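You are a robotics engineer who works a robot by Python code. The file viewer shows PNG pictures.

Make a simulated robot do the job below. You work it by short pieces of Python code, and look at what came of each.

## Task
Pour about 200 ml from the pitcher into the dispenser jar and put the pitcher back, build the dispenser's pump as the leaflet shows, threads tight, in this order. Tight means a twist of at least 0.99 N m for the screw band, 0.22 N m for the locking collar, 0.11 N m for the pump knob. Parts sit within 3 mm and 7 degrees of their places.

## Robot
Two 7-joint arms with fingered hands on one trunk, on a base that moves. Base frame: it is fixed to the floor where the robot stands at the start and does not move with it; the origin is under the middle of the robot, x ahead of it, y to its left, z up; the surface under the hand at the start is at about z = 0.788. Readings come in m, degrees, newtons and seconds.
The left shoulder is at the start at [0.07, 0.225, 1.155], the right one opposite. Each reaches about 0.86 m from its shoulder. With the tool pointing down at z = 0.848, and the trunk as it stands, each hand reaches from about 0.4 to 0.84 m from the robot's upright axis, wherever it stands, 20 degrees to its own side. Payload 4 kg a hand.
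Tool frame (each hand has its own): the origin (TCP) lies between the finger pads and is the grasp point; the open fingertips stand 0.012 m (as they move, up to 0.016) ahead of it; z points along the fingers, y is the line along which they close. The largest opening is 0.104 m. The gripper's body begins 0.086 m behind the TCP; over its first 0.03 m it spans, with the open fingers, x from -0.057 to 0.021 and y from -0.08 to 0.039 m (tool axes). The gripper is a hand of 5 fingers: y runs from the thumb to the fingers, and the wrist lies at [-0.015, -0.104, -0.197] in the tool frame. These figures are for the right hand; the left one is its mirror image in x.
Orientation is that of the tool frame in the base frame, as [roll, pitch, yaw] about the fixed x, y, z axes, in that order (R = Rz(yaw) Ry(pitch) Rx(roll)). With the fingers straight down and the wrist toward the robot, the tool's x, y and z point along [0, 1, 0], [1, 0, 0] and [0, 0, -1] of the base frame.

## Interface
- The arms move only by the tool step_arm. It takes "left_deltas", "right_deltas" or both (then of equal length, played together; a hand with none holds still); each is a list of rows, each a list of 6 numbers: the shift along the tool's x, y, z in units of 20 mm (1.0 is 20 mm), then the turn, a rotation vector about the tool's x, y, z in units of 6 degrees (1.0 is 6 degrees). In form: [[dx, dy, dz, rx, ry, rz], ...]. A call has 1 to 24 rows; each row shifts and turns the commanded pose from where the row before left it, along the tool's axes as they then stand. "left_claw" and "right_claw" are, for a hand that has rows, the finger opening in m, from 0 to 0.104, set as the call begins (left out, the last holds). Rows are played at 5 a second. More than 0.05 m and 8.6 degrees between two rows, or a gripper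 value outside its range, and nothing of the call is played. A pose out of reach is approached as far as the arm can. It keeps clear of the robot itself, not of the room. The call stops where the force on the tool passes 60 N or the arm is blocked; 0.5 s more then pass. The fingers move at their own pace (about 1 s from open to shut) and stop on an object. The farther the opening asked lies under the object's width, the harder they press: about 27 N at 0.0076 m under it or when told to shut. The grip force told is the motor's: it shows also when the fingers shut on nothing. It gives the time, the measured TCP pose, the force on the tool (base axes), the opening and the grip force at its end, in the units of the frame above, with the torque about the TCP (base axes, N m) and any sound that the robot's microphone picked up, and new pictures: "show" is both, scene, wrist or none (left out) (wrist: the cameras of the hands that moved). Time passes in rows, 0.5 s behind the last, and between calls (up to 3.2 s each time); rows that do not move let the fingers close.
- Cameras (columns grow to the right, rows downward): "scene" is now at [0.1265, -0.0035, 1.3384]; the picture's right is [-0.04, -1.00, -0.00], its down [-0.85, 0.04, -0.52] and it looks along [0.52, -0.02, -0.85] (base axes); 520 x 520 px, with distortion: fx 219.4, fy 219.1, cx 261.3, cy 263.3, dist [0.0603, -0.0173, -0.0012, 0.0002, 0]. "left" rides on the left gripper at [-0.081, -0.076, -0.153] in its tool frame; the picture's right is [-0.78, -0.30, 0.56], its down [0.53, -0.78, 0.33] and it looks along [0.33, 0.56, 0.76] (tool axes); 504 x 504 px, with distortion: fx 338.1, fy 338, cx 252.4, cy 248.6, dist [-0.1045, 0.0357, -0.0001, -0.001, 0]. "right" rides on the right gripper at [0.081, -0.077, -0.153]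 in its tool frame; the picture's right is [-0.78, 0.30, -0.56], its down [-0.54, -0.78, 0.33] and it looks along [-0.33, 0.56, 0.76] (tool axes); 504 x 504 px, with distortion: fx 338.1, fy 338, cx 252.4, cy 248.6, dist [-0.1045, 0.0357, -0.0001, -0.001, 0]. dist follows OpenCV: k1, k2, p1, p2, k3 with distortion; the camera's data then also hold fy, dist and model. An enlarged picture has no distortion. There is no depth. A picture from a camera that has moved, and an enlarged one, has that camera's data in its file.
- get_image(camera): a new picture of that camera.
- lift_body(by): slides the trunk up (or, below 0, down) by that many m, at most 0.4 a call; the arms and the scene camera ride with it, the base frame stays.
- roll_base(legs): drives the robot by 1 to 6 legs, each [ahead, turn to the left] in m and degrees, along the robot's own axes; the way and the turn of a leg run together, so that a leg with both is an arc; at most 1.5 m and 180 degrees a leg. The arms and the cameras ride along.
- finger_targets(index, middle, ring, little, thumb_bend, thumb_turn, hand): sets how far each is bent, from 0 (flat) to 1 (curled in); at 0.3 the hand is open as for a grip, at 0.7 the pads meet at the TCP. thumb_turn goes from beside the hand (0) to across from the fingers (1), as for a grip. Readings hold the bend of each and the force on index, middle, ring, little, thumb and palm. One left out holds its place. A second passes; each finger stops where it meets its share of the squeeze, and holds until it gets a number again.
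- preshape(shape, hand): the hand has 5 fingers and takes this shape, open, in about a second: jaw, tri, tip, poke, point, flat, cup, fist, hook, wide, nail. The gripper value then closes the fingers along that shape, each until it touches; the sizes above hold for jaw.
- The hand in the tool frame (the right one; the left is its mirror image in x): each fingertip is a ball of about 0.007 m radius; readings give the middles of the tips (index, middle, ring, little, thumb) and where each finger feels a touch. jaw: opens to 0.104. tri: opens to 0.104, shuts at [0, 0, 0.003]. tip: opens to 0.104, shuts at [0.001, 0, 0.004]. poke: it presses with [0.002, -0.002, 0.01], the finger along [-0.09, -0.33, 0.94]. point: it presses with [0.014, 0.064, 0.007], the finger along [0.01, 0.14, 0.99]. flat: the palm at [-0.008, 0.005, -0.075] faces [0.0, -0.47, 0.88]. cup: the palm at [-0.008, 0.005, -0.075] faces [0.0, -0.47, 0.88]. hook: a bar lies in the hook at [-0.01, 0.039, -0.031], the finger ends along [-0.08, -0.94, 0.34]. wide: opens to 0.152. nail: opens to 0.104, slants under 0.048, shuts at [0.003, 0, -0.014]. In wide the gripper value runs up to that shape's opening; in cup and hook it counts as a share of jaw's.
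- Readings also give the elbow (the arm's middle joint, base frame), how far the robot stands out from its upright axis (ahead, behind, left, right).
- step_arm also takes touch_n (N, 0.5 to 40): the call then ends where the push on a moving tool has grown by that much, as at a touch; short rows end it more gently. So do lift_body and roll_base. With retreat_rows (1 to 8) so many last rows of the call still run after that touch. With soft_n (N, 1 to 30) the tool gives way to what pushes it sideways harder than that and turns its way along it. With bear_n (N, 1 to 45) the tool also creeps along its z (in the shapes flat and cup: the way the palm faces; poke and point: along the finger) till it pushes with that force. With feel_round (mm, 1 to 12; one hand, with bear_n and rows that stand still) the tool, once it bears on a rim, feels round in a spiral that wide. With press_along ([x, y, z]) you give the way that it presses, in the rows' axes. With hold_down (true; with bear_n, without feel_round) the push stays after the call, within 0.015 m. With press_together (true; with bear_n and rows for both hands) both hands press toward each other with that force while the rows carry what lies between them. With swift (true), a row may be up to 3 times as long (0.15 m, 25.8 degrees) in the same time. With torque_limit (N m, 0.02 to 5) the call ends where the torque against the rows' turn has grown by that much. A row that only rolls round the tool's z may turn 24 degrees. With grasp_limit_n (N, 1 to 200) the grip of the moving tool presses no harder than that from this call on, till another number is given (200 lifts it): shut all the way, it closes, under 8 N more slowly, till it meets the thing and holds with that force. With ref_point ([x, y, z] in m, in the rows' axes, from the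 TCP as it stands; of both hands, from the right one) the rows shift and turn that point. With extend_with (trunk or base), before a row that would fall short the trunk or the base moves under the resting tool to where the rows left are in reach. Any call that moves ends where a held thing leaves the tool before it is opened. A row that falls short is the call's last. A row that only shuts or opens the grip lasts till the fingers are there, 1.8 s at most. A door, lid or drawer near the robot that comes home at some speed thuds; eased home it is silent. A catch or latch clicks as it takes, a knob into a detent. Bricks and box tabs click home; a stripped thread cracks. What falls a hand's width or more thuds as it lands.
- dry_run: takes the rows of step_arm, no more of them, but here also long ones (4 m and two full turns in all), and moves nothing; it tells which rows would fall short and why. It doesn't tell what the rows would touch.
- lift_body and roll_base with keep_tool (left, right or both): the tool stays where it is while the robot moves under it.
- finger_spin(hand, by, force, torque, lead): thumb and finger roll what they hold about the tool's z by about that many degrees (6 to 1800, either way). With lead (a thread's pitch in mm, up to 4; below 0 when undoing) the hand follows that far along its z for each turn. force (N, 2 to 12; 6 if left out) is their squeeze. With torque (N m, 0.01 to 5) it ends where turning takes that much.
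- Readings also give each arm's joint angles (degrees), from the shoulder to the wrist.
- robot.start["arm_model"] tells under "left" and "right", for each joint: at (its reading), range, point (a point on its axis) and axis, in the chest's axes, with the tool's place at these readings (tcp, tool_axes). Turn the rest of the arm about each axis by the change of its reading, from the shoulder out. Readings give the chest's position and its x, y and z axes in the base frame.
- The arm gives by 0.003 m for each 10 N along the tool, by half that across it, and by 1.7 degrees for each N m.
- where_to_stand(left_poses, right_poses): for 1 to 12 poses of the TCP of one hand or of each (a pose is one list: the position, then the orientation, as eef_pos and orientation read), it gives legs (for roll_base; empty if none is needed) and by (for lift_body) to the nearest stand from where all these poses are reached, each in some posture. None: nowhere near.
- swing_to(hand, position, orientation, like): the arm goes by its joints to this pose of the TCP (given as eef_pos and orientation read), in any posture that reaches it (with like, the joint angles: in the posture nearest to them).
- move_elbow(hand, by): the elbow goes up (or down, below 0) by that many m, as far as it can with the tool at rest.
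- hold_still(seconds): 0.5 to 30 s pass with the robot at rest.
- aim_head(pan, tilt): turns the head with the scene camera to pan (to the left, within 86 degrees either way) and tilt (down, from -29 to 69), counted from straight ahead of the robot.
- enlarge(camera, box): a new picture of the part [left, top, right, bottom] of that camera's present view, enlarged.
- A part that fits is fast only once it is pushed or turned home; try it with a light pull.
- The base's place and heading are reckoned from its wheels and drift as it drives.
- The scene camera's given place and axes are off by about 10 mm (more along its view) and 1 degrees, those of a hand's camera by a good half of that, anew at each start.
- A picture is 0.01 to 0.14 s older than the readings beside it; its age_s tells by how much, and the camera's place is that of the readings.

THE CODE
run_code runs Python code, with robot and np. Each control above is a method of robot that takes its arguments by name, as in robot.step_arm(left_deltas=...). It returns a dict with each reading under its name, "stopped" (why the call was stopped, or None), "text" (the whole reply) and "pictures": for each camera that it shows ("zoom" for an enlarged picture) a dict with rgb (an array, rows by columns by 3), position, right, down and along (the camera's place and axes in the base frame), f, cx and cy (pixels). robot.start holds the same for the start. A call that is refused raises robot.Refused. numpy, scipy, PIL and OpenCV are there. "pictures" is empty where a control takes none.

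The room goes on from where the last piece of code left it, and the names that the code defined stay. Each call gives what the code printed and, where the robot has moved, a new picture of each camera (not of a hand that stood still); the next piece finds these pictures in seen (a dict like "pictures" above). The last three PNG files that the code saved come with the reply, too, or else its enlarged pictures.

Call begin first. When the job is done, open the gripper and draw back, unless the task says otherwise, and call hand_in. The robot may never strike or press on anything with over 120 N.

Request:
begin()

```text
The code runs in /workdir/runs/start0.
clock: 0.0
left_eef_pos: [0.6211, 0.0845, 1.2124]
left_orientation: [-179.9, 0.0, 90.0]
left_wrist_force: [0.1, -0.5, -0.5]
left_moment: [0.01, -0.03, 0.0]
left_gripper_width: 0.1037
left_grasp_force: 0.1
left_shape: jaw
left_bend: [0.3, 0.3, 0.3, 0.3, 0.3, 0.97]
left_finger forces: [0.0, 0.0, 0.1, 0.0, 0.0, 0.0]
left_fingertips: [[-0.0059, 0.0579, 0.0034], [0.011, 0.0587, 0.0045], [0.0283, 0.0595, 0.0004], [0.0432, 0.0575, -0.0189], [0.0, -0.0597, 0.0017]]
left_joint angles: [110.7, 21.7, -75.3, 75.7, -106.8, 94.3, -128.6]
left_elbow: [0.3622, 0.3288, 1.2725]
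right_eef_pos: [0.4745, -0.3857, 1.2069]
right_orientation: [-180.0, 0.0, 90.1]
right_wrist_force: [-0.1, 0.5, -0.3]
right_moment: [0.0, 0.03, 0.0]
right_gripper_width: 0.1036
right_grasp_force: 0.1
right_shape: jaw
right_bend: [0.3, 0.3, 0.3, 0.3, 0.3, 0.97]
right_finger forces: [0.0, 0.0, 0.0, 0.1, 0.0, 0.0]
right_fingertips: [[0.0066, 0.0584, 0.0032], [-0.011, 0.0593, 0.0044], [-0.028, 0.0594, -0.0001], [-0.0424, 0.0571, -0.0189], [-0.0001, -0.059, 0.0022]]
right_joint angles: [83.8, 63.7, -30.5, 103.6, -103.8, 112.3, -152.4]
right_elbow: [0.227, -0.5172, 1.1541]
trunk travel left (down, up): [-0.65, 0.29]
robot x, y, heading: [0.002, 0.0025, 0.0]
stands out: [0.698, 0.27, 0.405, 0.593]
chest position: [0.0005, -0.0, 1.1559]
chest axes: [[1.0, 0.0, -0.0002], [0.0, 1.0, 0.0001], [0.0002, -0.0001, 1.0]]
head pan, tilt: [-2.5, 58.4]
at 0 s; pictures: scene, right, left
```

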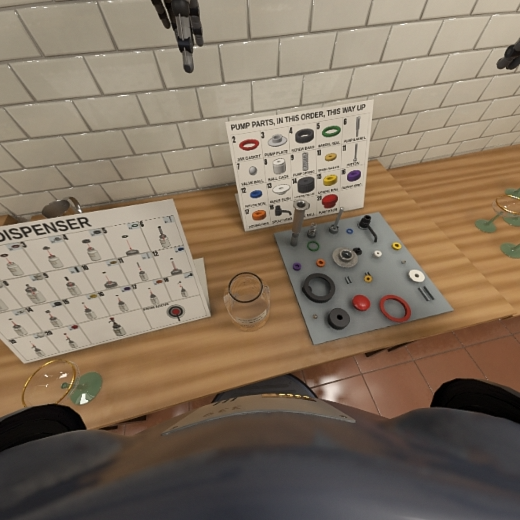

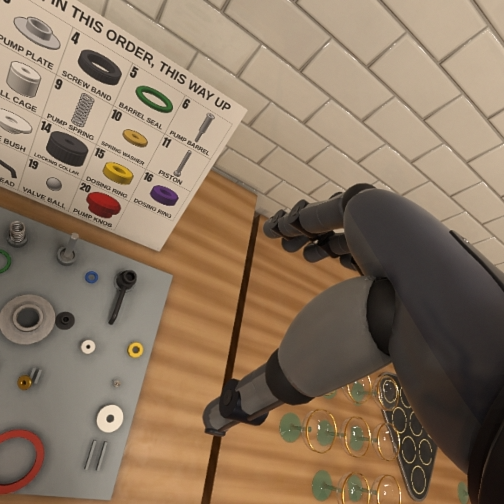

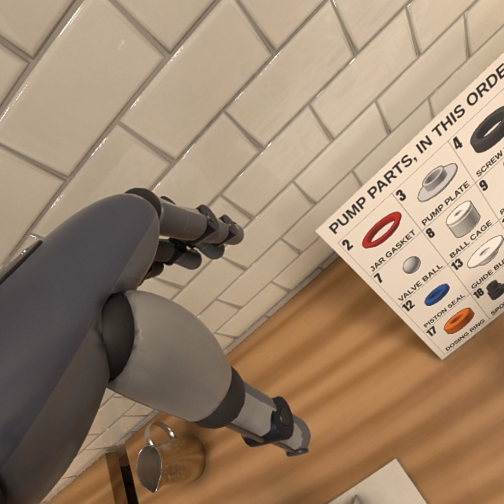

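```python
from PIL import Image
print(robot.start.keys())
print(robot.start['arm_model'])
def save(p,name):
    Image.fromarray(np.asarray(p['rgb']).astype(np.uint8)).save(name)
r=robot.enlarge(camera='scene',box=[220,90,380,250])
print(r['text'])
print({k:(v if k!='rgb' else v.shape) for k,v in r['pictures']['zoom'].items()})
save(r['pictures']['zoom'],'a.png')
r=robot.enlarge(camera='scene',box=[0,170,220,390])
save(r['pictures']['zoom'],'b.png')
r=robot.enlarge(camera='scene',box=[265,175,460,370])
save(r['pictures']['zoom'],'c.png')
```

```text
dict_keys(['stopped', 'text', 'clock', 'left_eef_pos', 'left_orientation', 'left_wrist_force', 'left_moment', 'left_gripper_width', 'left_grasp_force', 'left_shape', 'left_bend', 'left_finger forces', 'left_fingertips', 'left_joint angles', 'left_elbow', 'right_eef_pos', 'right_orientation', 'right_wrist_force', 'right_moment', 'right_gripper_width', 'right_grasp_force', 'right_shape', 'right_bend', 'right_finger forces', 'right_fingertips', 'right_joint angles', 'right_elbow', 'trunk travel left (down, up)', 'robot x, y, heading', 'stands out', 'chest position', 'chest axes', 'head pan, tilt', 'pictures', 'arm_model'])
{'left': {'at': [110.73, 21.71, -75.3, 75.73, -106.76, 94.29, -128.56], 'range': [[-66.0, 170.0], [-23.0, 147.0], [-147.0, 147.0], [2.0, 144.0], [-164.0, 164.0], [-115.0, 115.0], [-172.0, 172.0]], 'point': [[0.0698, 0.1551, 0.0001], [0.0698, 0.2251, 0.0001], [0.1558, 0.2618, 0.0326], [0.3614, 0.3293, 0.1159], [0.4218, 0.2635, 0.1635], [0.517, 0.0992, 0.255], [0.5501, 0.0992, 0.2111]], 'axis': [[0.0, -1.0, 0.0001], [-0.3541, 0.0001, 0.9352], [-0.8688, -0.37, -0.329], [0.4304, -0.2358, -0.8713], [-0.4515, 0.7796, -0.434], [0.6244, 0.6235, 0.4705], [-0.6019, 0.0001, 0.7986]], 'slides': [False, False, False, False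, False, False, False], 'tcp': [0.6214, 0.0842, 0.0578], 'tool_axes': [[-0.0001, 1.0, -0.0002], [1.0, 0.0001, 0.0001], [0.0001, -0.0002, -1.0]]}, 'right': {'at': [83.84, 63.65, -30.51, 103.57, -103.79, 112.32, -152.37], 'range': [[-66.0, 170.0], [-23.0, 147.0], [-147.0, 147.0], [2.0, 144.0], [-164.0, 164.0], [-115.0, 115.0], [-172.0, 172.0]], 'point': [[0.0698, -0.1549, 0.0001], [0.0698, -0.2249, 0.0001], [0.1135, -0.3136, -0.0046], [0.2263, -0.5161, 0.0006], [0.2797, -0.4898, 0.0825], [0.3694, -0.3993, 0.2504], [0.4025, -0.3993, 0.2065]], 'axis': [[0.0, -1.0, 0.0001], [-0.1071, -0.0001, -0.9943], [0.4413, -0.8961, -0.0474], [-0.7132, -0.3823, 0.5875], [0.4258, 0.4294, 0.7964], [-0.3707, 0.8858, -0.2794], [0.6019, 0.0, -0.7986]], 'slides': [False, False, False, False, False, False, False], 'tcp': [0.4739, -0.3843, 0.0531], 'tool_axes': [[-0.0003, 1.0, -0.0002], [1.0, 0.0003, 0.0001], [0.0001, -0.0002, -1.0]]}}
3.29 times; it has an f, cx and cy of its own
{'position': array([ 0.1265, -0.0035,  1.3384]), 'right': array([-4.43e-02, -9.99e-01, -1.00e-04]), 'down': array([-0.8514,  0.0378, -0.5231]), 'along': array([ 0.5226, -0.0231, -0.8523]), 'f': 722.1, 'cx': 135.5, 'cy': 557.6, 'age_s': 0.028, 'rgb': (520, 520, 3)}
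at 0 s; pictures: a.png, b.png, c.png
```

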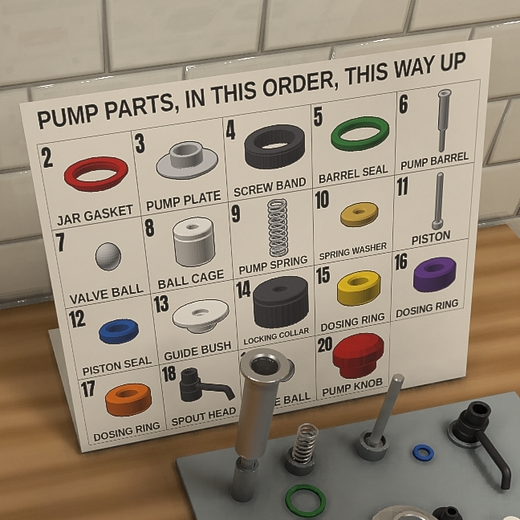

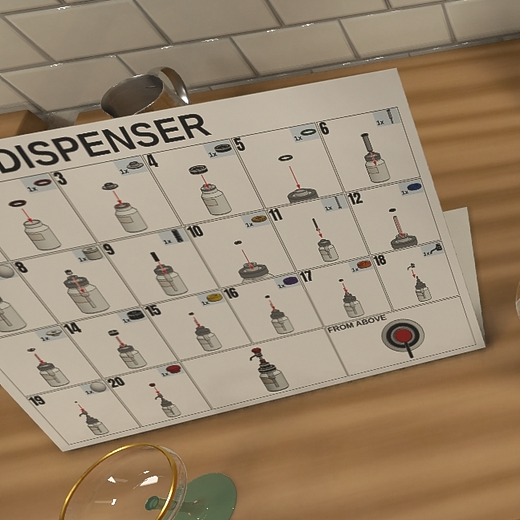

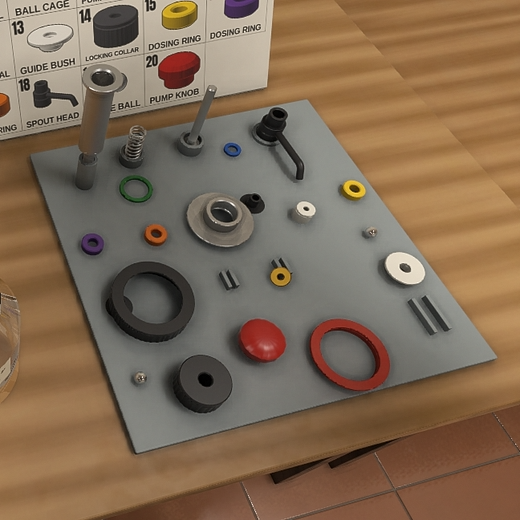

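```python
r=robot.aim_head(pan=40,tilt=55)
print(r['text'])
save(r['pictures']['scene'],'a.png')
```

```text
clock: 1.5
left_eef_pos: [0.6211, 0.0845, 1.2124]
left_orientation: [-179.9, 0.0, 90.0]
left_wrist_force: [-0.1, 0.1, 0.1]
left_moment: [0.0, 0.02, -0.02]
left_gripper_width: 0.1037
left_grasp_force: 0.2
left_shape: jaw
left_bend: [0.3, 0.3, 0.3, 0.3, 0.3, 0.97]
left_finger forces: [0.1, 0.0, 0.1, 0.0, 0.1, 0.0]
left_fingertips: [[-0.0059, 0.0579, 0.0034], [0.011, 0.0587, 0.0045], [0.0283, 0.0595, 0.0004], [0.0432, 0.0575, -0.0189], [0.0, -0.0597, 0.0017]]
left_joint angles: [110.7, 21.7, -75.3, 75.7, -106.8, 94.3, -128.6]
left_elbow: [0.3622, 0.3288, 1.2725]
right_eef_pos: [0.4744, -0.3857, 1.2069]
right_orientation: [-180.0, 0.0, 90.1]
right_wrist_force: [-0.9, 1.1, 0.7]
right_moment: [0.03, 0.0, 0.02]
right_gripper_width: 0.1036
right_grasp_force: 0.0
right_shape: jaw
right_bend: [0.3, 0.3, 0.3, 0.3, 0.3, 0.97]
right_finger forces: [0.1, 0.0, 0.0, 0.1, 0.1, 0.0]
right_fingertips: [[0.0066, 0.0584, 0.0032], [-0.011, 0.0593, 0.0044], [-0.028, 0.0594, -0.0001], [-0.0424, 0.0571, -0.0189], [-0.0001, -0.059, 0.0022]]
right_joint angles: [83.8, 63.6, -30.5, 103.6, -103.8, 112.3, -152.4]
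right_elbow: [0.227, -0.5172, 1.1541]
trunk travel left (down, up): [-0.65, 0.29]
robot x, y, heading: [0.002, 0.0025, 0.0]
stands out: [0.698, 0.27, 0.405, 0.593]
chest position: [0.0005, -0.0001, 1.1559]
chest axes: [[1.0, 0.0, -0.0002], [0.0, 1.0, 0.0001], [0.0002, -0.0001, 1.0]]
head pan, tilt: [40.0, 55.0]
at 1 s; pictures: scene, a.png
```

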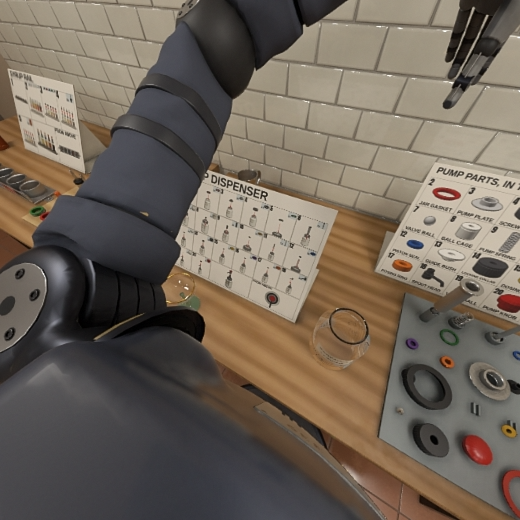

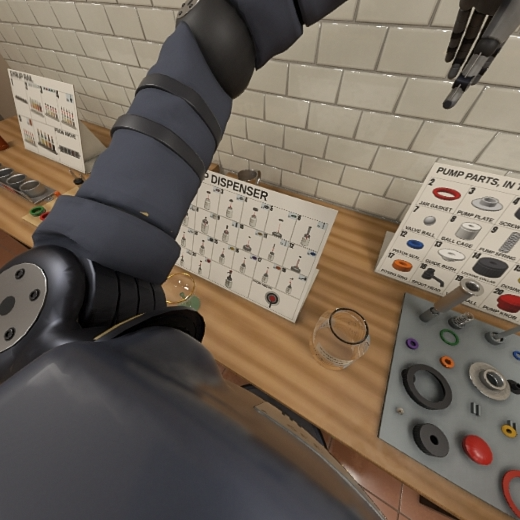

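```python
import cv2
from scipy.spatial.transform import Rotation as Rot
np.set_printoptions(precision=4,suppress=True,linewidth=160)
print({k:(v if k!='rgb' else v.shape) for k,v in robot.start['pictures']['scene'].items()})
print({k:(v if k!='rgb' else v.shape) for k,v in robot.start['pictures']['right'].items()})
def camK(p):
    fx=p['f']; fy=p.get('fy',fx)
    K=np.array([[fx,0,p['cx']],[0,fy,p['cy']],[0,0,1.]])
    d=np.array(p.get('dist',[0,0,0,0,0]),float)
    return K,d
def camR(p):
    return np.array([p['right'],p['down'],p['along']],float).T
def ray(p,u,v):
    K,d=camK(p)
    x=cv2.undistortPointsIter(np.array([[[u,v]]],float),K,d,None,None,(cv2.TERM_CRITERIA_COUNT|cv2.TERM_CRITERIA_EPS,50,1e-9))[0,0]
    w=camR(p)@np.array([x[0],x[1],1.]); return np.array(p['position'],float),w/np.linalg.norm(w)
def onz(p,u,v,z):
    o,w=ray(p,u,v); return o+w*(z-o[2])/w[2]
def proj(p,P):
    K,d=camK(p); P=np.atleast_2d(np.array(P,float))
    X=(P-np.array(p['position']))@camR(p)
    uv,_=cv2.projectPoints(X,np.zeros(3),np.zeros(3),K,d); return uv[:,0,:].squeeze()
def tri(rays):
    A=np.zeros((3,3));b=np.zeros(3)
    for o,w in rays:
        M=np.eye(3)-np.outer(w,w);A+=M;b+=M@o
    X=np.linalg.solve(A,b)
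    return X,[np.linalg.norm(np.cross(X-o,w)) for o,w in rays]
S0=robot.start['pictures']['scene']
for n,(u,v) in dict(matFL=(315,344),matFR=(454,310),matBL=(273,233),matBR=(385,212),jar=(248,312),leafR=(211,316),leafL=(24,363),partsL=(245,231),partsR=(366,205),coupe=(87,387),edge1=(120,425),edge2=(470,325),wall1=(100,208),wall2=(400,166),g1=(486,226),g2=(512,248)).items():
    print(n,onz(S0,u,v,0.788))
r=robot.aim_head(pan=15,tilt=50)
save(r['pictures']['scene'],'a.png')
r=robot.aim_head(pan=-35,tilt=50)
save(r['pictures']['scene'],'b.png')
```

```text
{'position': array([ 0.1265, -0.0035,  1.3384]), 'right': array([-0.0443, -0.999 , -0.0001]), 'down': array([-0.8514,  0.0378, -0.5231]), 'along': array([ 0.5226, -0.0231, -0.8523]), 'f': 219.4, 'cx': 261.3, 'cy': 263.3, 'fy': 219.1, 'dist': array([ 0.0603, -0.0173, -0.0012,  0.0002,  0.    ]), 'model': 'radial', 'age_s': 0.028, 'rgb': (520, 520, 3)}
{'position': array([ 0.3981, -0.3031,  1.3604]), 'right': array([ 0.2974, -0.7755,  0.5569]), 'down': array([-0.7768, -0.5356, -0.3312]), 'along': array([ 0.5551, -0.334 , -0.7617]), 'f': 338.1, 'cx': 252.4, 'cy': 248.6, 'fy': 338.0, 'dist': array([-0.1045,  0.0357, -0.0001, -0.001 ,  0.    ]), 'model': 'radial', 'age_s': 0.044, 'rgb': (504, 504, 3)}
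matFL [ 0.2327 -0.1361  0.788 ]
matFR [ 0.3036 -0.4976  0.788 ]
matBL [ 0.5765 -0.061   0.788 ]
matBR [ 0.6473 -0.4422  0.788 ]
jar [0.3178 0.0225 0.788 ]
leafR [0.3117 0.1168 0.788 ]
leafL [0.2269 0.519  0.788 ]
partsL [0.5887 0.0287 0.788 ]
partsR [ 0.6836 -0.3894  0.788 ]
coupe [0.1713 0.3654 0.788 ]
edge1 [0.1013 0.2768 0.788 ]
edge2 [ 0.2653 -0.5161  0.788 ]
wall1 [0.706  0.5144 0.788 ]
wall2 [ 0.8831 -0.5763  0.788 ]
g1 [ 0.5689 -0.7273  0.788 ]
g2 [ 0.4829 -0.7533  0.788 ]
at 4 s; pictures: scene, a.png, b.png
```

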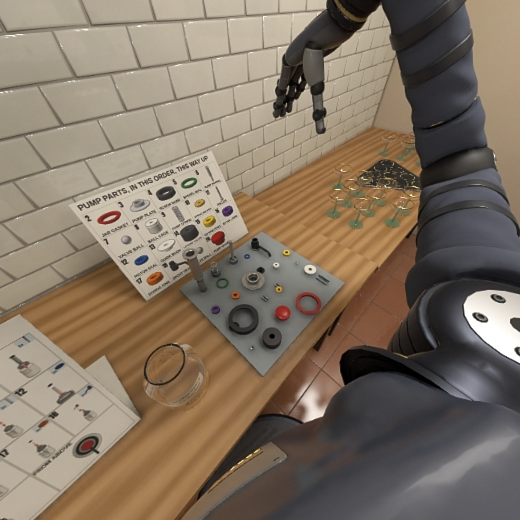

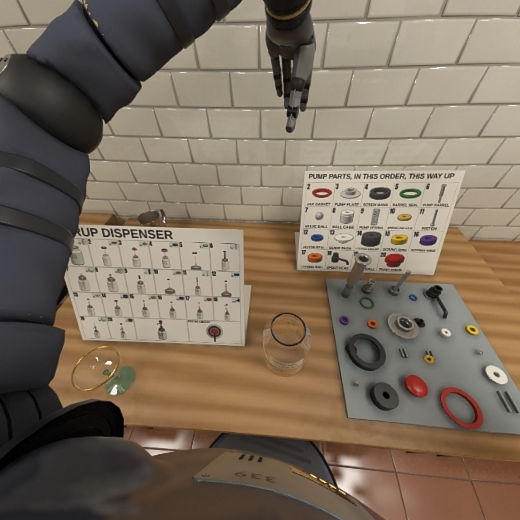

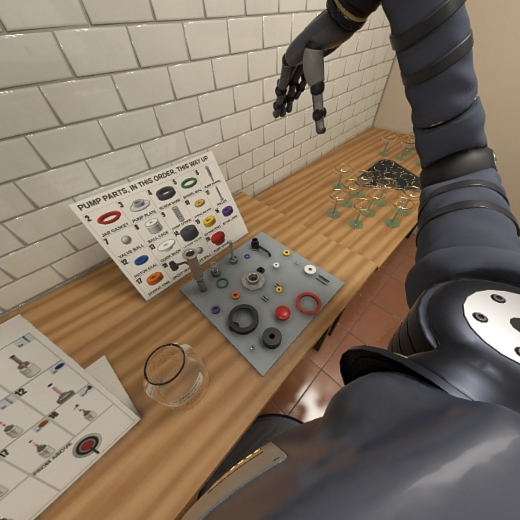

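```python
r=robot.aim_head(pan=15,tilt=50)
S1=r['pictures']['scene']
r=robot.enlarge(camera='scene',box=[62,225,162,325]); save(r['pictures']['zoom'],'a.png')
r=robot.enlarge(camera='scene',box=[150,255,250,355]); save(r['pictures']['zoom'],'b.png')
r=robot.enlarge(camera='scene',box=[245,300,335,390]); save(r['pictures']['zoom'],'c.png'); Zj=r['pictures']['zoom']
```

```text
at 6 s; pictures: scene, a.png, b.png, c.png
```

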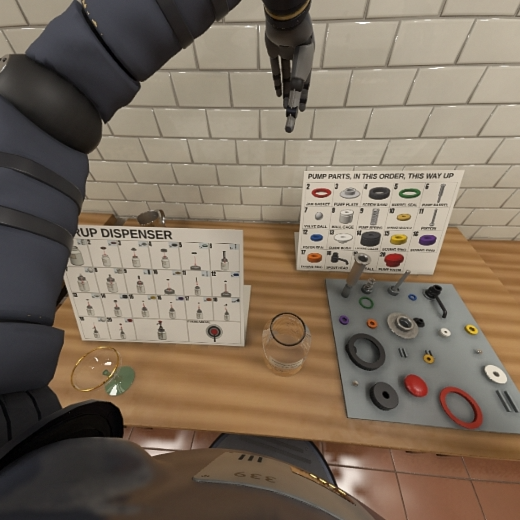

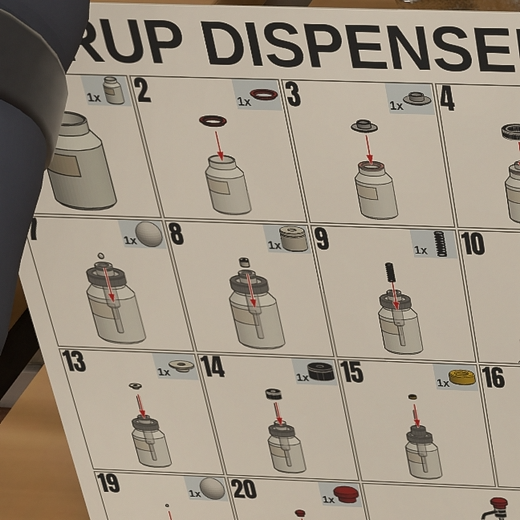

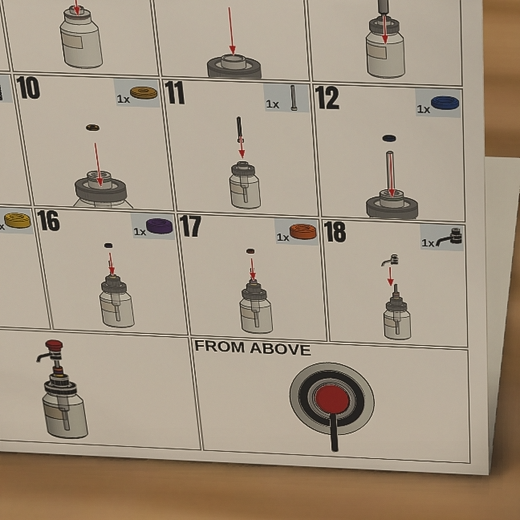

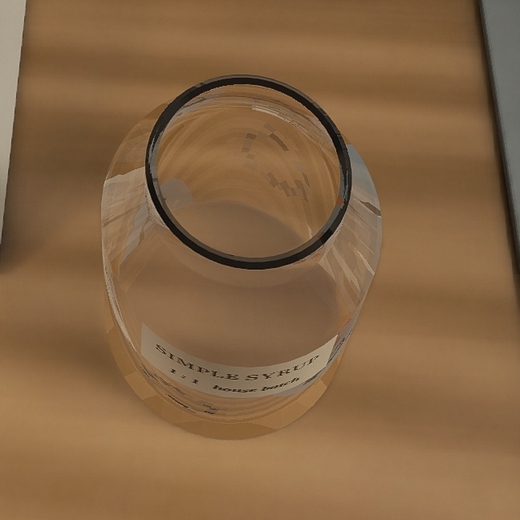

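```python
r=robot.aim_head(pan=86,tilt=35); save(r['pictures']['scene'],'a.png')
r=robot.aim_head(pan=-86,tilt=35); save(r['pictures']['scene'],'b.png')
r=robot.aim_head(pan=10,tilt=55)
import inspect
print([m for m in dir(robot) if not m.startswith('_')])
```

```text
['Refused', 'start']
at 13 s; pictures: scene, a.png, b.png
```

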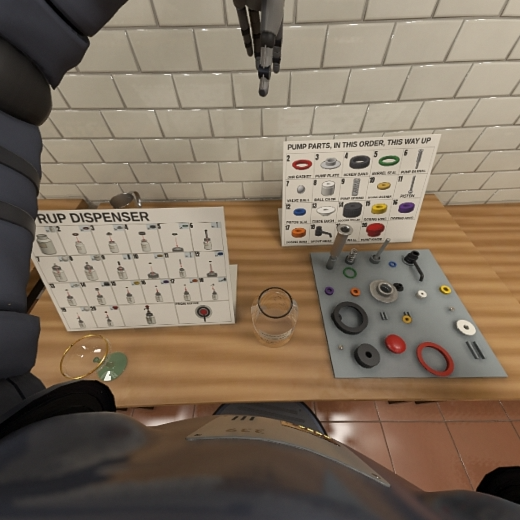

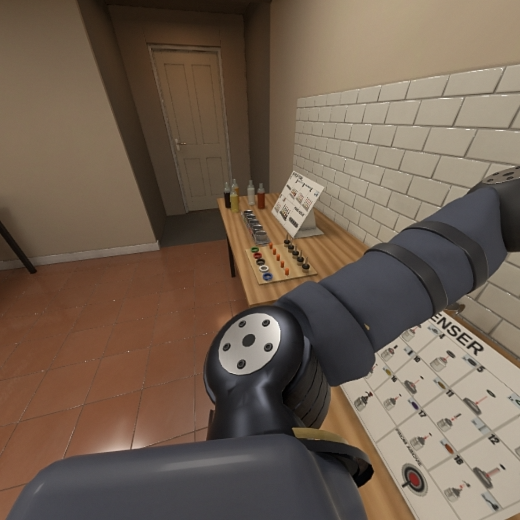

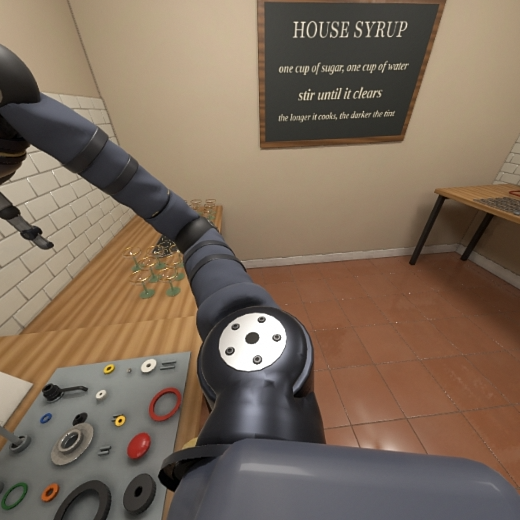

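```python
ST={}
LOG=[]
def upd(r):
    ST.update({k:v for k,v in r.items() if k not in('pictures',)})
    return r
upd(r)
def Rm(o): return Rot.from_euler('xyz',o,degrees=True).as_matrix()
def Eu(R): return Rot.from_matrix(R).as_euler('xyz',degrees=True)
def pose(h): return np.array(ST[h+'_eef_pos'],float),Rm(ST[h+'_orientation'])
def Rz(a): return Rot.from_euler('z',a,degrees=True).as_matrix()
def Ry(a): return Rot.from_euler('y',a,degrees=True).as_matrix()
def Rx(a): return Rot.from_euler('x',a,degrees=True).as_matrix()
RD=np.array([[0,1,0],[1,0,0],[0,0,-1.]]).T
def rows_between(p0,R0,p1,R1,dl=0.02,da=5.0,n=None):
    rv=Rot.from_matrix(R0.T@R1).as_rotvec()
    if n is None: n=max(1,int(np.ceil(max(np.linalg.norm(p1-p0)/dl,np.degrees(np.linalg.norm(rv))/da)-1e-9)))
    rows=[];R=R0.copy();dR=Rot.from_rotvec(rv/n).as_matrix()
    for i in range(n):
        d=R.T@((p1-p0)/n)
        rows.append([float(x) for x in list(d/0.02)+list(np.degrees(rv/n)/6)]);R=R@dR
    return rows
def brief(h):
    s=f"{h}: t={ST['clock']} p={np.array(ST[h+'_eef_pos'])} o={ST[h+'_orientation']} F={ST[h+'_wrist_force']} M={ST[h+'_moment']} w={ST[h+'_gripper_width']} g={ST[h+'_grasp_force']} ff={ST.get(h+'_finger forces')} q={ST[h+'_joint angles']} el={ST[h+'_elbow']}"
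    print(s)
KNOWN=('clock','left_','right_','trunk travel','robot x','stands out','chest','head pan')
def extra(r):
    return [l for l in r['text'].split('\n') if l.strip() and not l.startswith(KNOWN)]
def play(h,rows,claw=None,**kw):
    r=None
    for i in range(0,len(rows),24):
        a={h+'_deltas':rows[i:i+24]}
        if claw is not None and i==0: a[h+'_claw']=float(claw)
        r=upd(robot.step_arm(**a,**kw))
        e=extra(r)
        if e: print('  !',e)
        if r['stopped']: 
            print('  STOP',r['stopped']);break
    return r
def move(h,p=None,R=None,dl=0.02,da=5.0,claw=None,q=False,**kw):
    p0,R0=pose(h)
    p=p0 if p is None else np.array(p,float); R=R0 if R is None else R
    r=play(h,rows_between(p0,R0,p,R,dl,da),claw,**kw)
    if not q: brief(h)
    return r
def dry(h,p=None,R=None,n=12):
    p0,R0=pose(h)
    p=p0 if p is None else np.array(p,float); R=R0 if R is None else R
    r=robot.dry_run(**{h+'_deltas':rows_between(p0,R0,p,R,n=n)})
    print(r['text']);return r
Rl=Rz(20)@RD@Rx(0)
dry('left',[0.5,0.45,1.25],Rl)
```

```text
every row is in reach
left fingertips at the last pose, as now bent (base frame): [[0.557, 0.464, 1.247], [0.552, 0.48, 1.246], [0.547, 0.496, 1.25], [0.539, 0.509, 1.269], [0.445, 0.429, 1.248]]
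at 13 s; pictures: scene
```

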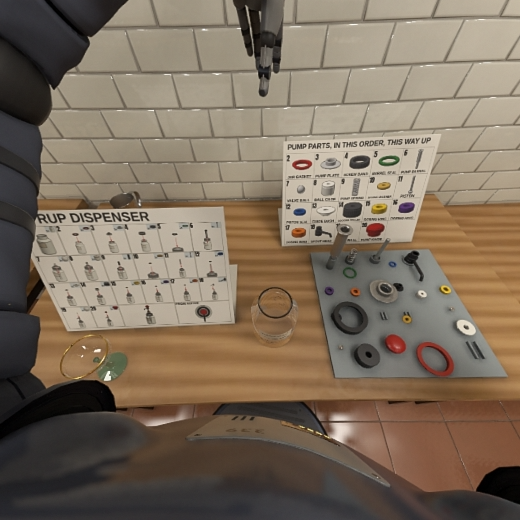

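```python
move('left',[0.52,0.45,1.22],Rz(12)@RD)
r=robot.get_image(camera='left');L1=r['pictures']['left']
print({k:v for k,v in L1.items() if k!='rgb'})
print(r['text'])
```

```text
! ["left joints allow a turn about the tool's z of: [10.0, -100.0]"]
left: t=17.1 p=[0.5209 0.4493 1.2198] o=[179.7, 0.2, 101.7] F=[0.8, -0.2, 0.1] M=[0.01, 0.02, 0.01] w=0.1037 g=0.1 ff=[0.0, 0.1, 0.1, 0.0, 0.0, 0.1] q=[110.9, 68.5, -68.3, 89.1, -102.6, 99.1, -152.2] el=[0.199, 0.5229, 1.2084]
{'position': array([0.4608, 0.3529, 1.3729]), 'right': array([-0.1261, -0.8211, -0.5567]), 'down': array([-0.8682,  0.3628, -0.3385]), 'along': array([ 0.4799,  0.4406, -0.7586]), 'f': 338.1, 'cx': 252.4, 'cy': 248.6, 'fy': 338.0, 'dist': array([-0.1045,  0.0357, -0.0001, -0.001 ,  0.    ]), 'model': 'radial', 'age_s': 0.024}
taken
at 17 s; pictures: scene, left
```

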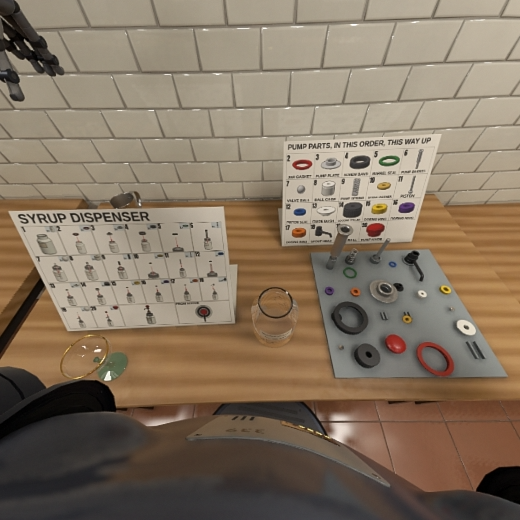

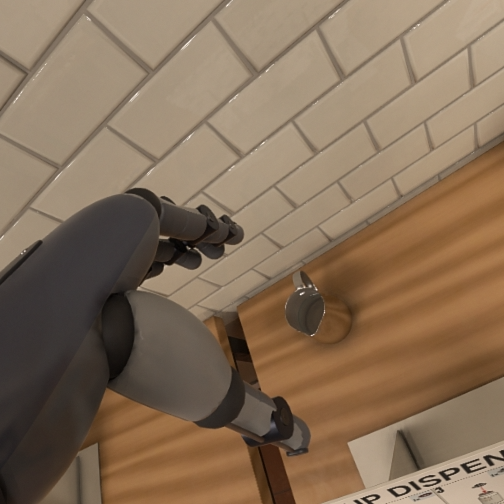

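```python
r=robot.enlarge(camera='left',box=[268,260,362,354]);Zp1=r['pictures']['zoom'];save(Zp1,'a.png')
print({k:v for k,v in Zp1.items() if k!='rgb'})
r=robot.enlarge(camera='scene',box=[80,165,170,255]);Zp2=r['pictures']['zoom'];save(Zp2,'b.png')
r=robot.enlarge(camera='scene',box=[10,205,100,295]);save(r['pictures']['zoom'],'c.png')
```

```text
{'position': array([0.4608, 0.3529, 1.3729]), 'right': array([-0.1261, -0.8211, -0.5567]), 'down': array([-0.8682,  0.3628, -0.3385]), 'along': array([ 0.4799,  0.4406, -0.7586]), 'f': 1767.2, 'cx': -81.7, 'cy': -59.4, 'age_s': 0.024}
at 17 s; pictures: a.png, b.png, c.png
```

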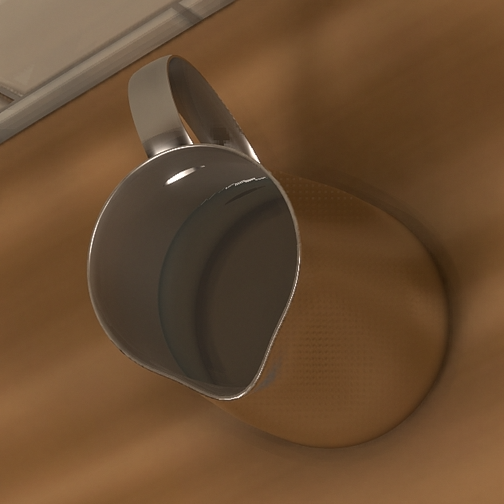

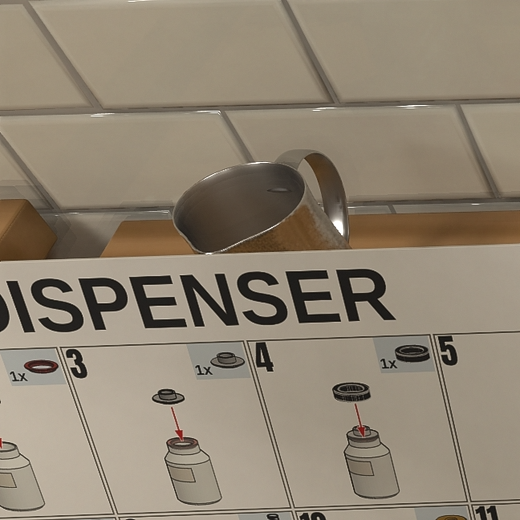

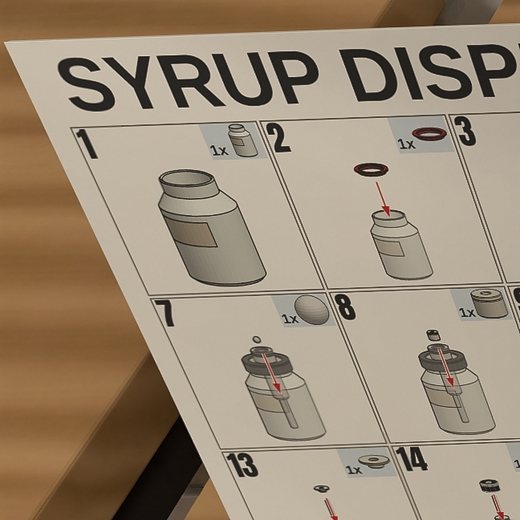

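```python
for n,a,b in [('ctr',(194,258),(240,204)),('spout',(232,398),(197,252)),('hj',(168,150),(286,165))]:
    print(n,tri([ray(Zp1,*a),ray(Zp2,*b)]))
rim=[(88,260),(100,215),(130,173),(170,150),(205,145),(250,158),(285,195),(299,240),(296,275),(275,335),(255,385),(232,398),(200,388),(160,370),(115,335),(95,300)]
for z in (0.88,0.89,0.90):
    P=np.array([onz(Zp1,u,v,z) for u,v in rim]);print(z,P[:,:2].round(4).tolist())
base=[(420,222),(440,262),(449,315),(440,365),(410,412),(370,440),(325,448),(280,440)]
P=np.array([onz(Zp1,u,v,0.788) for u,v in base]);
def fitc(P):
    P=np.array(P)[:,:2];A=np.c_[2*P,np.ones(len(P))];x=np.linalg.lstsq(A,(P**2).sum(1),rcond=None)[0];r=np.sqrt(x[2]+x[0]**2+x[1]**2)
    return x[:2],r,np.std(np.linalg.norm(P-x[:2],axis=1))
print(fitc(P))
print('wall',onz(L1,238,303,.788),onz(L1,500,142,.788))
S2=seen['scene']
print('leaf top R',tri([ray(S0,171,198),ray(S1,243,229),ray(S2,226,208)]))
print('left edge',onz(L1,238,305,.788),onz(L1,290,495,.788),'stand',onz(L1,348,441,.788))
```

```text
ctr (array([0.6345, 0.5676, 0.8567]), [np.float64(0.0005779098832393917), np.float64(0.0005779098832393895)])
spout (array([0.5866, 0.5621, 0.8636]), [np.float64(0.0004713166722370654), np.float64(0.00047131667223689587)])
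hj (array([0.6778, 0.5698, 0.8491]), [np.float64(0.003572269152646201), np.float64(0.003572269152645862)])
0.88 [[0.6363, 0.5941], [0.6493, 0.587], [0.6595, 0.5739], [0.6624, 0.5587], [0.6601, 0.5468], [0.6512, 0.5333], [0.6364, 0.5251], [0.6218, 0.5242], [0.6119, 0.5276], [0.5966, 0.5382], [0.5841, 0.5477], [0.5822, 0.5557], [0.5876, 0.565], [0.5961, 0.5768], [0.6105, 0.5895], [0.6231, 0.5942]]
0.89 [[0.6327, 0.5892], [0.6455, 0.5823], [0.6555, 0.5694], [0.6583, 0.5546], [0.656, 0.5429], [0.6473, 0.5296], [0.6328, 0.5216], [0.6185, 0.5207], [0.6088, 0.5241], [0.5938, 0.5344], [0.5816, 0.5438], [0.5798, 0.5515], [0.585, 0.5607], [0.5933, 0.5722], [0.6074, 0.5847], [0.6198, 0.5893]]
0.9 [[0.6292, 0.5843], [0.6417, 0.5775], [0.6514, 0.5649], [0.6542, 0.5504], [0.652, 0.5389], [0.6434, 0.526], [0.6293, 0.5181], [0.6152, 0.5172], [0.6058, 0.5205], [0.591, 0.5307], [0.5791, 0.5398], [0.5773, 0.5474], [0.5824, 0.5564], [0.5906, 0.5677], [0.6044, 0.5799], [0.6165, 0.5844]]
(array([0.6256, 0.5552]), np.float64(0.046041233087442145), np.float64(0.0004230829129156414))
wall [0.7165 0.7487 0.788 ] [0.8254 0.1794 0.788 ]
leaf top R (array([0.4047, 0.1254, 1.0944]), [np.float64(0.0018836061793422857), np.float64(0.004032378138352299), np.float64(0.0037451610929283793)])
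left edge [0.712  0.7493 0.788 ] [0.3521 0.6888 0.788 ] stand [0.4233 0.5682 0.788 ]
at 17 s; pictures: none, as the robot has not moved
```

```python
from scipy.optimize import least_squares
AM=robot.start['arm_model']
def chest(): return np.array(ST['chest position'],float),np.array(ST['chest axes'],float).T
def rotm(ax,th):
    x,y,z=ax;c=np.cos(th);s=np.sin(th);C=1-c
    return np.array([[c+x*x*C,x*y*C-z*s,x*z*C+y*s],[y*x*C+z*s,c+y*y*C,y*z*C-x*s],[z*x*C-y*s,z*y*C+x*s,c+z*z*C]])
AMn={h:dict(at=np.array(AM[h]['at']),pt=np.array(AM[h]['point']),ax=np.array(AM[h]['axis'])/np.linalg.norm(AM[h]['axis'],axis=1)[:,None],tcp=np.array(AM[h]['tcp']),R=Rot.from_matrix(np.array(AM[h]['tool_axes']).T).as_matrix(),rg=np.array(AM[h]['range'])) for h in AM}
def fk(h,q,ch=None):
    m=AMn[h];cp,cR=chest() if ch is None else ch
    R=cR.copy();t=cp.copy();pts=[]
    for i in range(7):
        pts.append(R@m['pt'][i]+t)
        Ri=rotm(m['ax'][i],np.radians(q[i]-m['at'][i]))
        t=t+R@(m['pt'][i]-Ri@m['pt'][i]);R=R@Ri
    return R@m['tcp']+t,R@m['R'],np.array(pts)
for h in('left','right'):
    p,R,pts=fk(h,ST[h+'_joint angles']);print(p,pose(h)[0],Eu(R),pts[3],ST[h+'_elbow'])
def ik(h,p,R,q0,ch=None,wq=1e-4,mar=2):
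    rg=AMn[h]['rg'];q0=np.clip(np.array(q0,float),rg[:,0]+mar+.1,rg[:,1]-mar-.1)
    def f(q):
        pp,RR,_=fk(h,q,ch)
        return np.r_[(pp-p),0.2*Rot.from_matrix(RR@R.T).as_rotvec(),wq*np.radians(q-q0)]
    s=least_squares(f,q0,bounds=(rg[:,0]+mar,rg[:,1]-mar),x_scale=50,max_nfev=60)
    return s.x,np.linalg.norm(s.fun[:6])
def iks(h,p,R,ch=None,n=25,seed=0):
    rs=np.random.RandomState(seed);rg=AMn[h]['rg'];out=[]
    for i in range(n):
        q,e=ik(h,p,R,rs.uniform(rg[:,0],rg[:,1]),ch)
        if e<1e-3: out.append(q)
    return out
def margin(h,q):
    rg=AMn[h]['rg'];return min((q-rg[:,0]).min(),(rg[:,1]-q).min())
CAM0={'right':(np.array([0.081,-0.077,-0.153]),None),'left':(np.array([-0.081,-0.076,-0.153]),None)}
for h in ('left','right'):
    P=robot.start['pictures'][h];p0=np.array(robot.start[h+'_eef_pos']);R0=Rm(robot.start[h+'_orientation'])
    CAM0[h]=(R0.T@(P['position']-p0),R0.T@camR(P));print(CAM0[h])
for h in ('left','right'):
    print(h,fk(h,np.zeros(7),(np.zeros(3),np.eye(3))))
```

```text
[0.5205 0.45   1.2211] [0.5209 0.4493 1.2198] [179.7411   0.1709 101.8652] [0.1965 0.5258 1.212 ] [0.199, 0.5229, 1.2084]
[ 0.4743 -0.3845  1.2089] [ 0.4744 -0.3854  1.207 ] [-179.97     -0.0054   89.9474] [ 0.2263 -0.5158  1.1566] [0.2269, -0.5155, 1.1537]
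(array([-0.0836, -0.0765, -0.1527]), array([[-0.7766,  0.5345,  0.3334],
       [-0.2949, -0.7762,  0.5572],
       [ 0.5566,  0.3345,  0.7605]]))
(array([ 0.0827, -0.0763, -0.1535]), array([[-0.776 , -0.5342, -0.335 ],
       [ 0.296 , -0.7777,  0.5545],
       [-0.5569,  0.3312,  0.7617]]))
left (array([ 0.0346,  0.2101, -0.8602]), array([[-0.0001,  0.7987, -0.6018],
       [ 1.    ,  0.0001, -0.0001],
       [-0.    , -0.6018, -0.7987]]), array([[ 0.0698,  0.1551,  0.0001],
       [ 0.0698,  0.2251,  0.0001],
       [ 0.0698,  0.2252, -0.0989],
       [ 0.0898,  0.2252, -0.3299],
       [ 0.0699,  0.2251, -0.4291],
       [ 0.0699,  0.2251, -0.6399],
       [ 0.0699,  0.2251, -0.6949]]))
right (array([ 0.0346, -0.21  , -0.8604]), array([[ 0.    ,  0.7988, -0.6017],
       [ 1.    , -0.0001, -0.0001],
       [-0.0001, -0.6017, -0.7988]]), array([[ 0.0698, -0.1549,  0.0001],
       [ 0.0698, -0.2249,  0.0001],
       [ 0.0698, -0.2249, -0.0989],
       [ 0.0898, -0.2249, -0.3299],
       [ 0.0699, -0.2249, -0.4291],
       [ 0.0699, -0.225 , -0.6399],
       [ 0.0699, -0.225 , -0.6949]]))
at 17 s; pictures: none, as the robot has not moved
```

```python
def campose(h,C,T,roll):
    C=np.array(C,float);a=np.array(T,float)-C;a/=np.linalg.norm(a)
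    up=np.array([0,0,1.]) if abs(a[2])<0.99 else np.array([1.,0,0])
    r=np.cross(a,up);r/=np.linalg.norm(r);d=np.cross(a,r)
    Rc=np.array([r,d,a]).T@Rz(roll)
    Rt=Rc@Rot.from_matrix(CAM0[h][1]).as_matrix().T
    return C-Rt@CAM0[h][0],Rt
def track(h,p,R,n=10,q0=None,ch=None,p0=None,R0=None):
    if p0 is None: p0,R0=pose(h)
    q=np.array(ST[h+'_joint angles']) if q0 is None else q0
    rv=Rot.from_matrix(R0.T@R).as_rotvec();em=0
    for i in range(1,n+1):
        q,e=ik(h,p0+(p-p0)*i/n,R0@Rot.from_rotvec(rv*i/n).as_matrix(),q,ch);em=max(em,e)
    return q,em
print(pose('left')[1].T@(L1['position']-pose('left')[0]))
for roll in range(-180,180,30):
    p,R=campose('right',[0.35,-0.55,1.2],[0.05,0,0.8],roll)
    q,e=track('right',p,R,6)
    print(roll,p,Eu(R).round(),q.round(),round(e,4),np.degrees(Rot.from_matrix(pose('right')[1].T@R).magnitude()).round(),fk('right',q)[2][[3,5]].round(2).tolist())
```

```text
[-0.0827 -0.0776 -0.1532]
-180 [ 0.2642 -0.3954  1.1295] [-98.  16.  -8.] [ 53. 120. -52. 107. -26. 100. -79.] 0.0 130.0 [[-0.04, -0.52, 1.26], [0.26, -0.58, 1.26]]
-150 [ 0.2811 -0.3887  1.126 ] [-119.   32.  -33.] [ 80. 106. -58. 109. -37. 113. -28.] 0.0492 149.0 [[-0.0, -0.55, 1.18], [0.29, -0.54, 1.29]]
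-120 [ 0.2963 -0.3882  1.1154] [-149.   38.  -67.] [ 168.   88. -144.  108.  -39.  113.   14.] 0.0536 169.0 [[0.09, -0.55, 1.17], [0.36, -0.47, 1.29]]
-90 [ 0.3056 -0.394   1.1005] [-177.   28.  -99.] [146.  -0. 126. 102.  16. 101. -63.] 0.2254 171.0 [[0.26, -0.24, 1.42], [0.39, -0.49, 1.29]]
-60 [ 0.3066 -0.4045  1.0853] [ 166.    9. -121.] [125.  -6. 113.  96.  23. 113. -52.] 0.2194 150.0 [[0.35, -0.21, 1.34], [0.43, -0.49, 1.25]]
-30 [ 0.299  -0.4169  1.0739] [ 156.  -14. -137.] [  35.   27.   26.  108.   -3.  113. -170.] 0.197 132.0 [[0.25, -0.38, 0.93], [0.4, -0.46, 1.19]]
0 [ 0.2849 -0.4279  1.0693] [ 153.  -39. -152.] [  17.   47.   23.  103.  -19.  113. -170.] 0.1647 115.0 [[0.15, -0.47, 0.95], [0.38, -0.51, 1.15]]
30 [ 0.268  -0.4346  1.0728] [ 161.  -64. -175.] [  -1.   62.   25.   99.  -25.  113. -170.] 0.1137 102.0 [[0.09, -0.52, 1.01], [0.37, -0.56, 1.13]]
60 [ 0.2529 -0.4352  1.0834] [-127.  -76.  100.] [ -32.   75.   40.   94.  -24.  113. -170.] 0.0562 95.0 [[0.04, -0.55, 1.08], [0.35, -0.6, 1.13]]
90 [ 0.2435 -0.4294  1.0983] [-84. -57.  43.] [  59.  102.  -70.   89.  -17.  113. -170.] 0.0009 94.0 [[0.03, -0.55, 1.19], [0.33, -0.63, 1.13]]
120 [ 0.2425 -0.4189  1.1135] [-81. -31.  24.] [  62.  110.  -71.   95.  -19.  107. -142.] 0.0 101.0 [[-0.01, -0.54, 1.21], [0.28, -0.63, 1.17]]
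150 [ 0.2501 -0.4065  1.1249] [-86.  -7.  10.] [ 88. 113. -79. 102. -29. 108. -99.] 0.0 113.0 [[-0.04, -0.54, 1.16], [0.26, -0.61, 1.21]]
at 17 s; pictures: none, as the robot has not moved
```

```python
p,R=campose('right',[0.40,-0.58,1.2],[0.05,0,0.8],150)
move('right',p,R)
```

```text
! ['right hand out of reach, approached as far as the arm can: row 17 (row 17: joint 1, 6 at its end (1 is at the shoulder); short by 0.004 m and 2.0 degrees)', "right joints allow a turn about the tool's z of: [0.0, -70.0]"]
right: t=21.1 p=[ 0.3424 -0.4237  1.1529] o=[-109.9, -18.8, 32.6] F=[0.5, 0.2, 0.4] M=[-0.02, 0.03, 0.02] w=0.1037 g=0.0 ff=[0.0, 0.0, 0.1, 0.0, 0.1, 0.0] q=[100.0, 89.9, -74.4, 87.9, -49.3, 115.1, -112.0] el=[0.087, -0.5548, 1.1732]
at 21 s; pictures: scene, right
```

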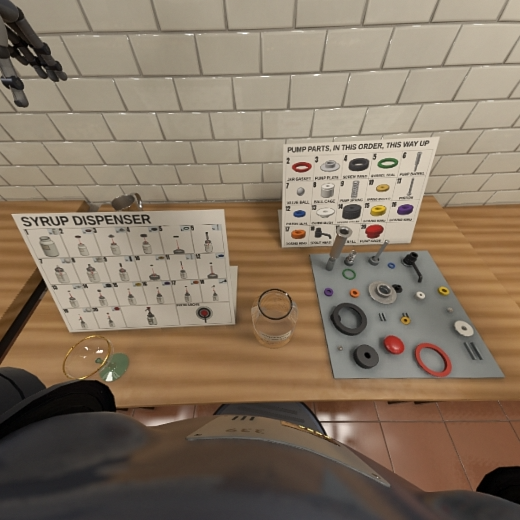

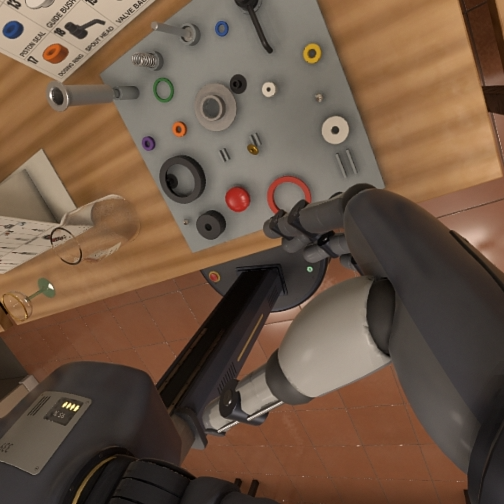

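```python
R1=seen['right']
def zoom(cam,box,name=None):
    r=robot.enlarge(camera=cam,box=[float(b) for b in box]);z=r['pictures']['zoom']
    if name: save(z,name)
    return z
Za=zoom('right',[130,0,270,140],'a.png')
Zb=zoom('right',[235,40,375,180],'b.png')
Zc=zoom('right',[35,175,145,285],'c.png')
print(ST['chest position'],ST['chest axes'])
```

```text
[0.0002, -0.0005, 1.1624] [[1.0, 0.0, 0.0], [0.0, 1.0, 0.0], [0.0, 0.0, 1.0]]
at 21 s; pictures: a.png, b.png, c.png
```

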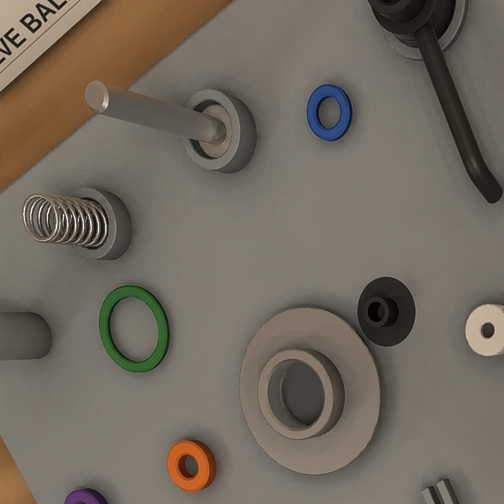

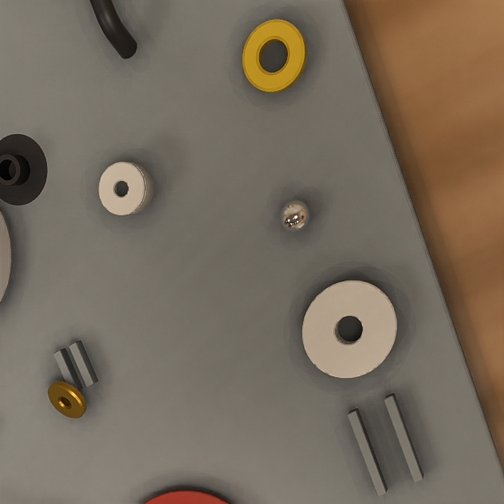

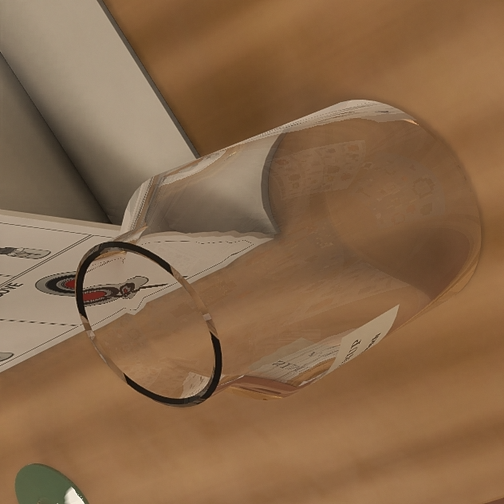

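```python
move('right',[0.47,-0.38,1.2],RD)
move('left',[0.5,0.38,1.22],RD)
r=upd(robot.roll_base(legs=[[-0.22,0],[0,11.7]]));print(extra(r),ST['robot x, y, heading'])
brief('left');brief('right');print(chest())
```

```text
! ["right joints allow a turn about the tool's z of: [110.0, -20.0]"]
right: t=24.9 p=[ 0.4718 -0.3783  1.2001] o=[-179.7, -0.2, 89.8] F=[0.1, -0.3, 0.5] M=[0.01, -0.04, 0.04] w=0.1037 g=0.0 ff=[0.0, 0.0, 0.1, 0.0, 0.0, 0.0] q=[106.7, 73.7, -64.5, 106.5, -93.7, 97.6, -148.4] el=[0.1736, -0.5389, 1.2003]
  ! ["left joints allow a turn about the tool's z of: [20.0, -110.0]"]
left: t=26.1 p=[0.4999 0.3801 1.2214] o=[179.9, -0.2, 90.1] F=[0.2, -1.2, -0.4] M=[0.01, -0.01, 0.01] w=0.1037 g=0.0 ff=[0.0, 0.1, 0.1, 0.1, 0.0, 0.0] q=[111.2, 67.4, -66.8, 97.5, -95.2, 99.3, -151.6] el=[0.2018, 0.5228, 1.2128]
[] [-0.2198, 0.0042, 11.9]
left: t=28.9 p=[0.1896 0.4775 1.2214] o=[-179.7, -0.1, 102.2] F=[0.5, 0.5, 0.0] M=[0.01, -0.02, 0.02] w=0.1036 g=0.1 ff=[0.0, 0.0, 0.0, 0.0, 0.0, 0.0] q=[111.2, 67.3, -66.8, 97.2, -95.1, 99.4, -151.7] el=[-0.1349, 0.554, 1.2122]
right: t=28.9 p=[ 0.3185 -0.2712  1.1998] o=[-179.8, 0.3, 102.3] F=[-0.3, 1.0, -0.4] M=[-0.03, -0.01, 0.02] w=0.1037 g=0.1 ff=[0.0, 0.0, 0.0, 0.0, 0.1, 0.0] q=[108.8, 72.8, -65.3, 105.1, -93.2, 98.5, -149.4] el=[0.0637, -0.4849, 1.2012]
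(array([-0.2209,  0.0035,  1.1525]), array([[ 0.9782, -0.2076,  0.0002],
       [ 0.2076,  0.9782,  0.0006],
       [-0.0003, -0.0006,  1.    ]]))
at 29 s; pictures: scene, right, left
```

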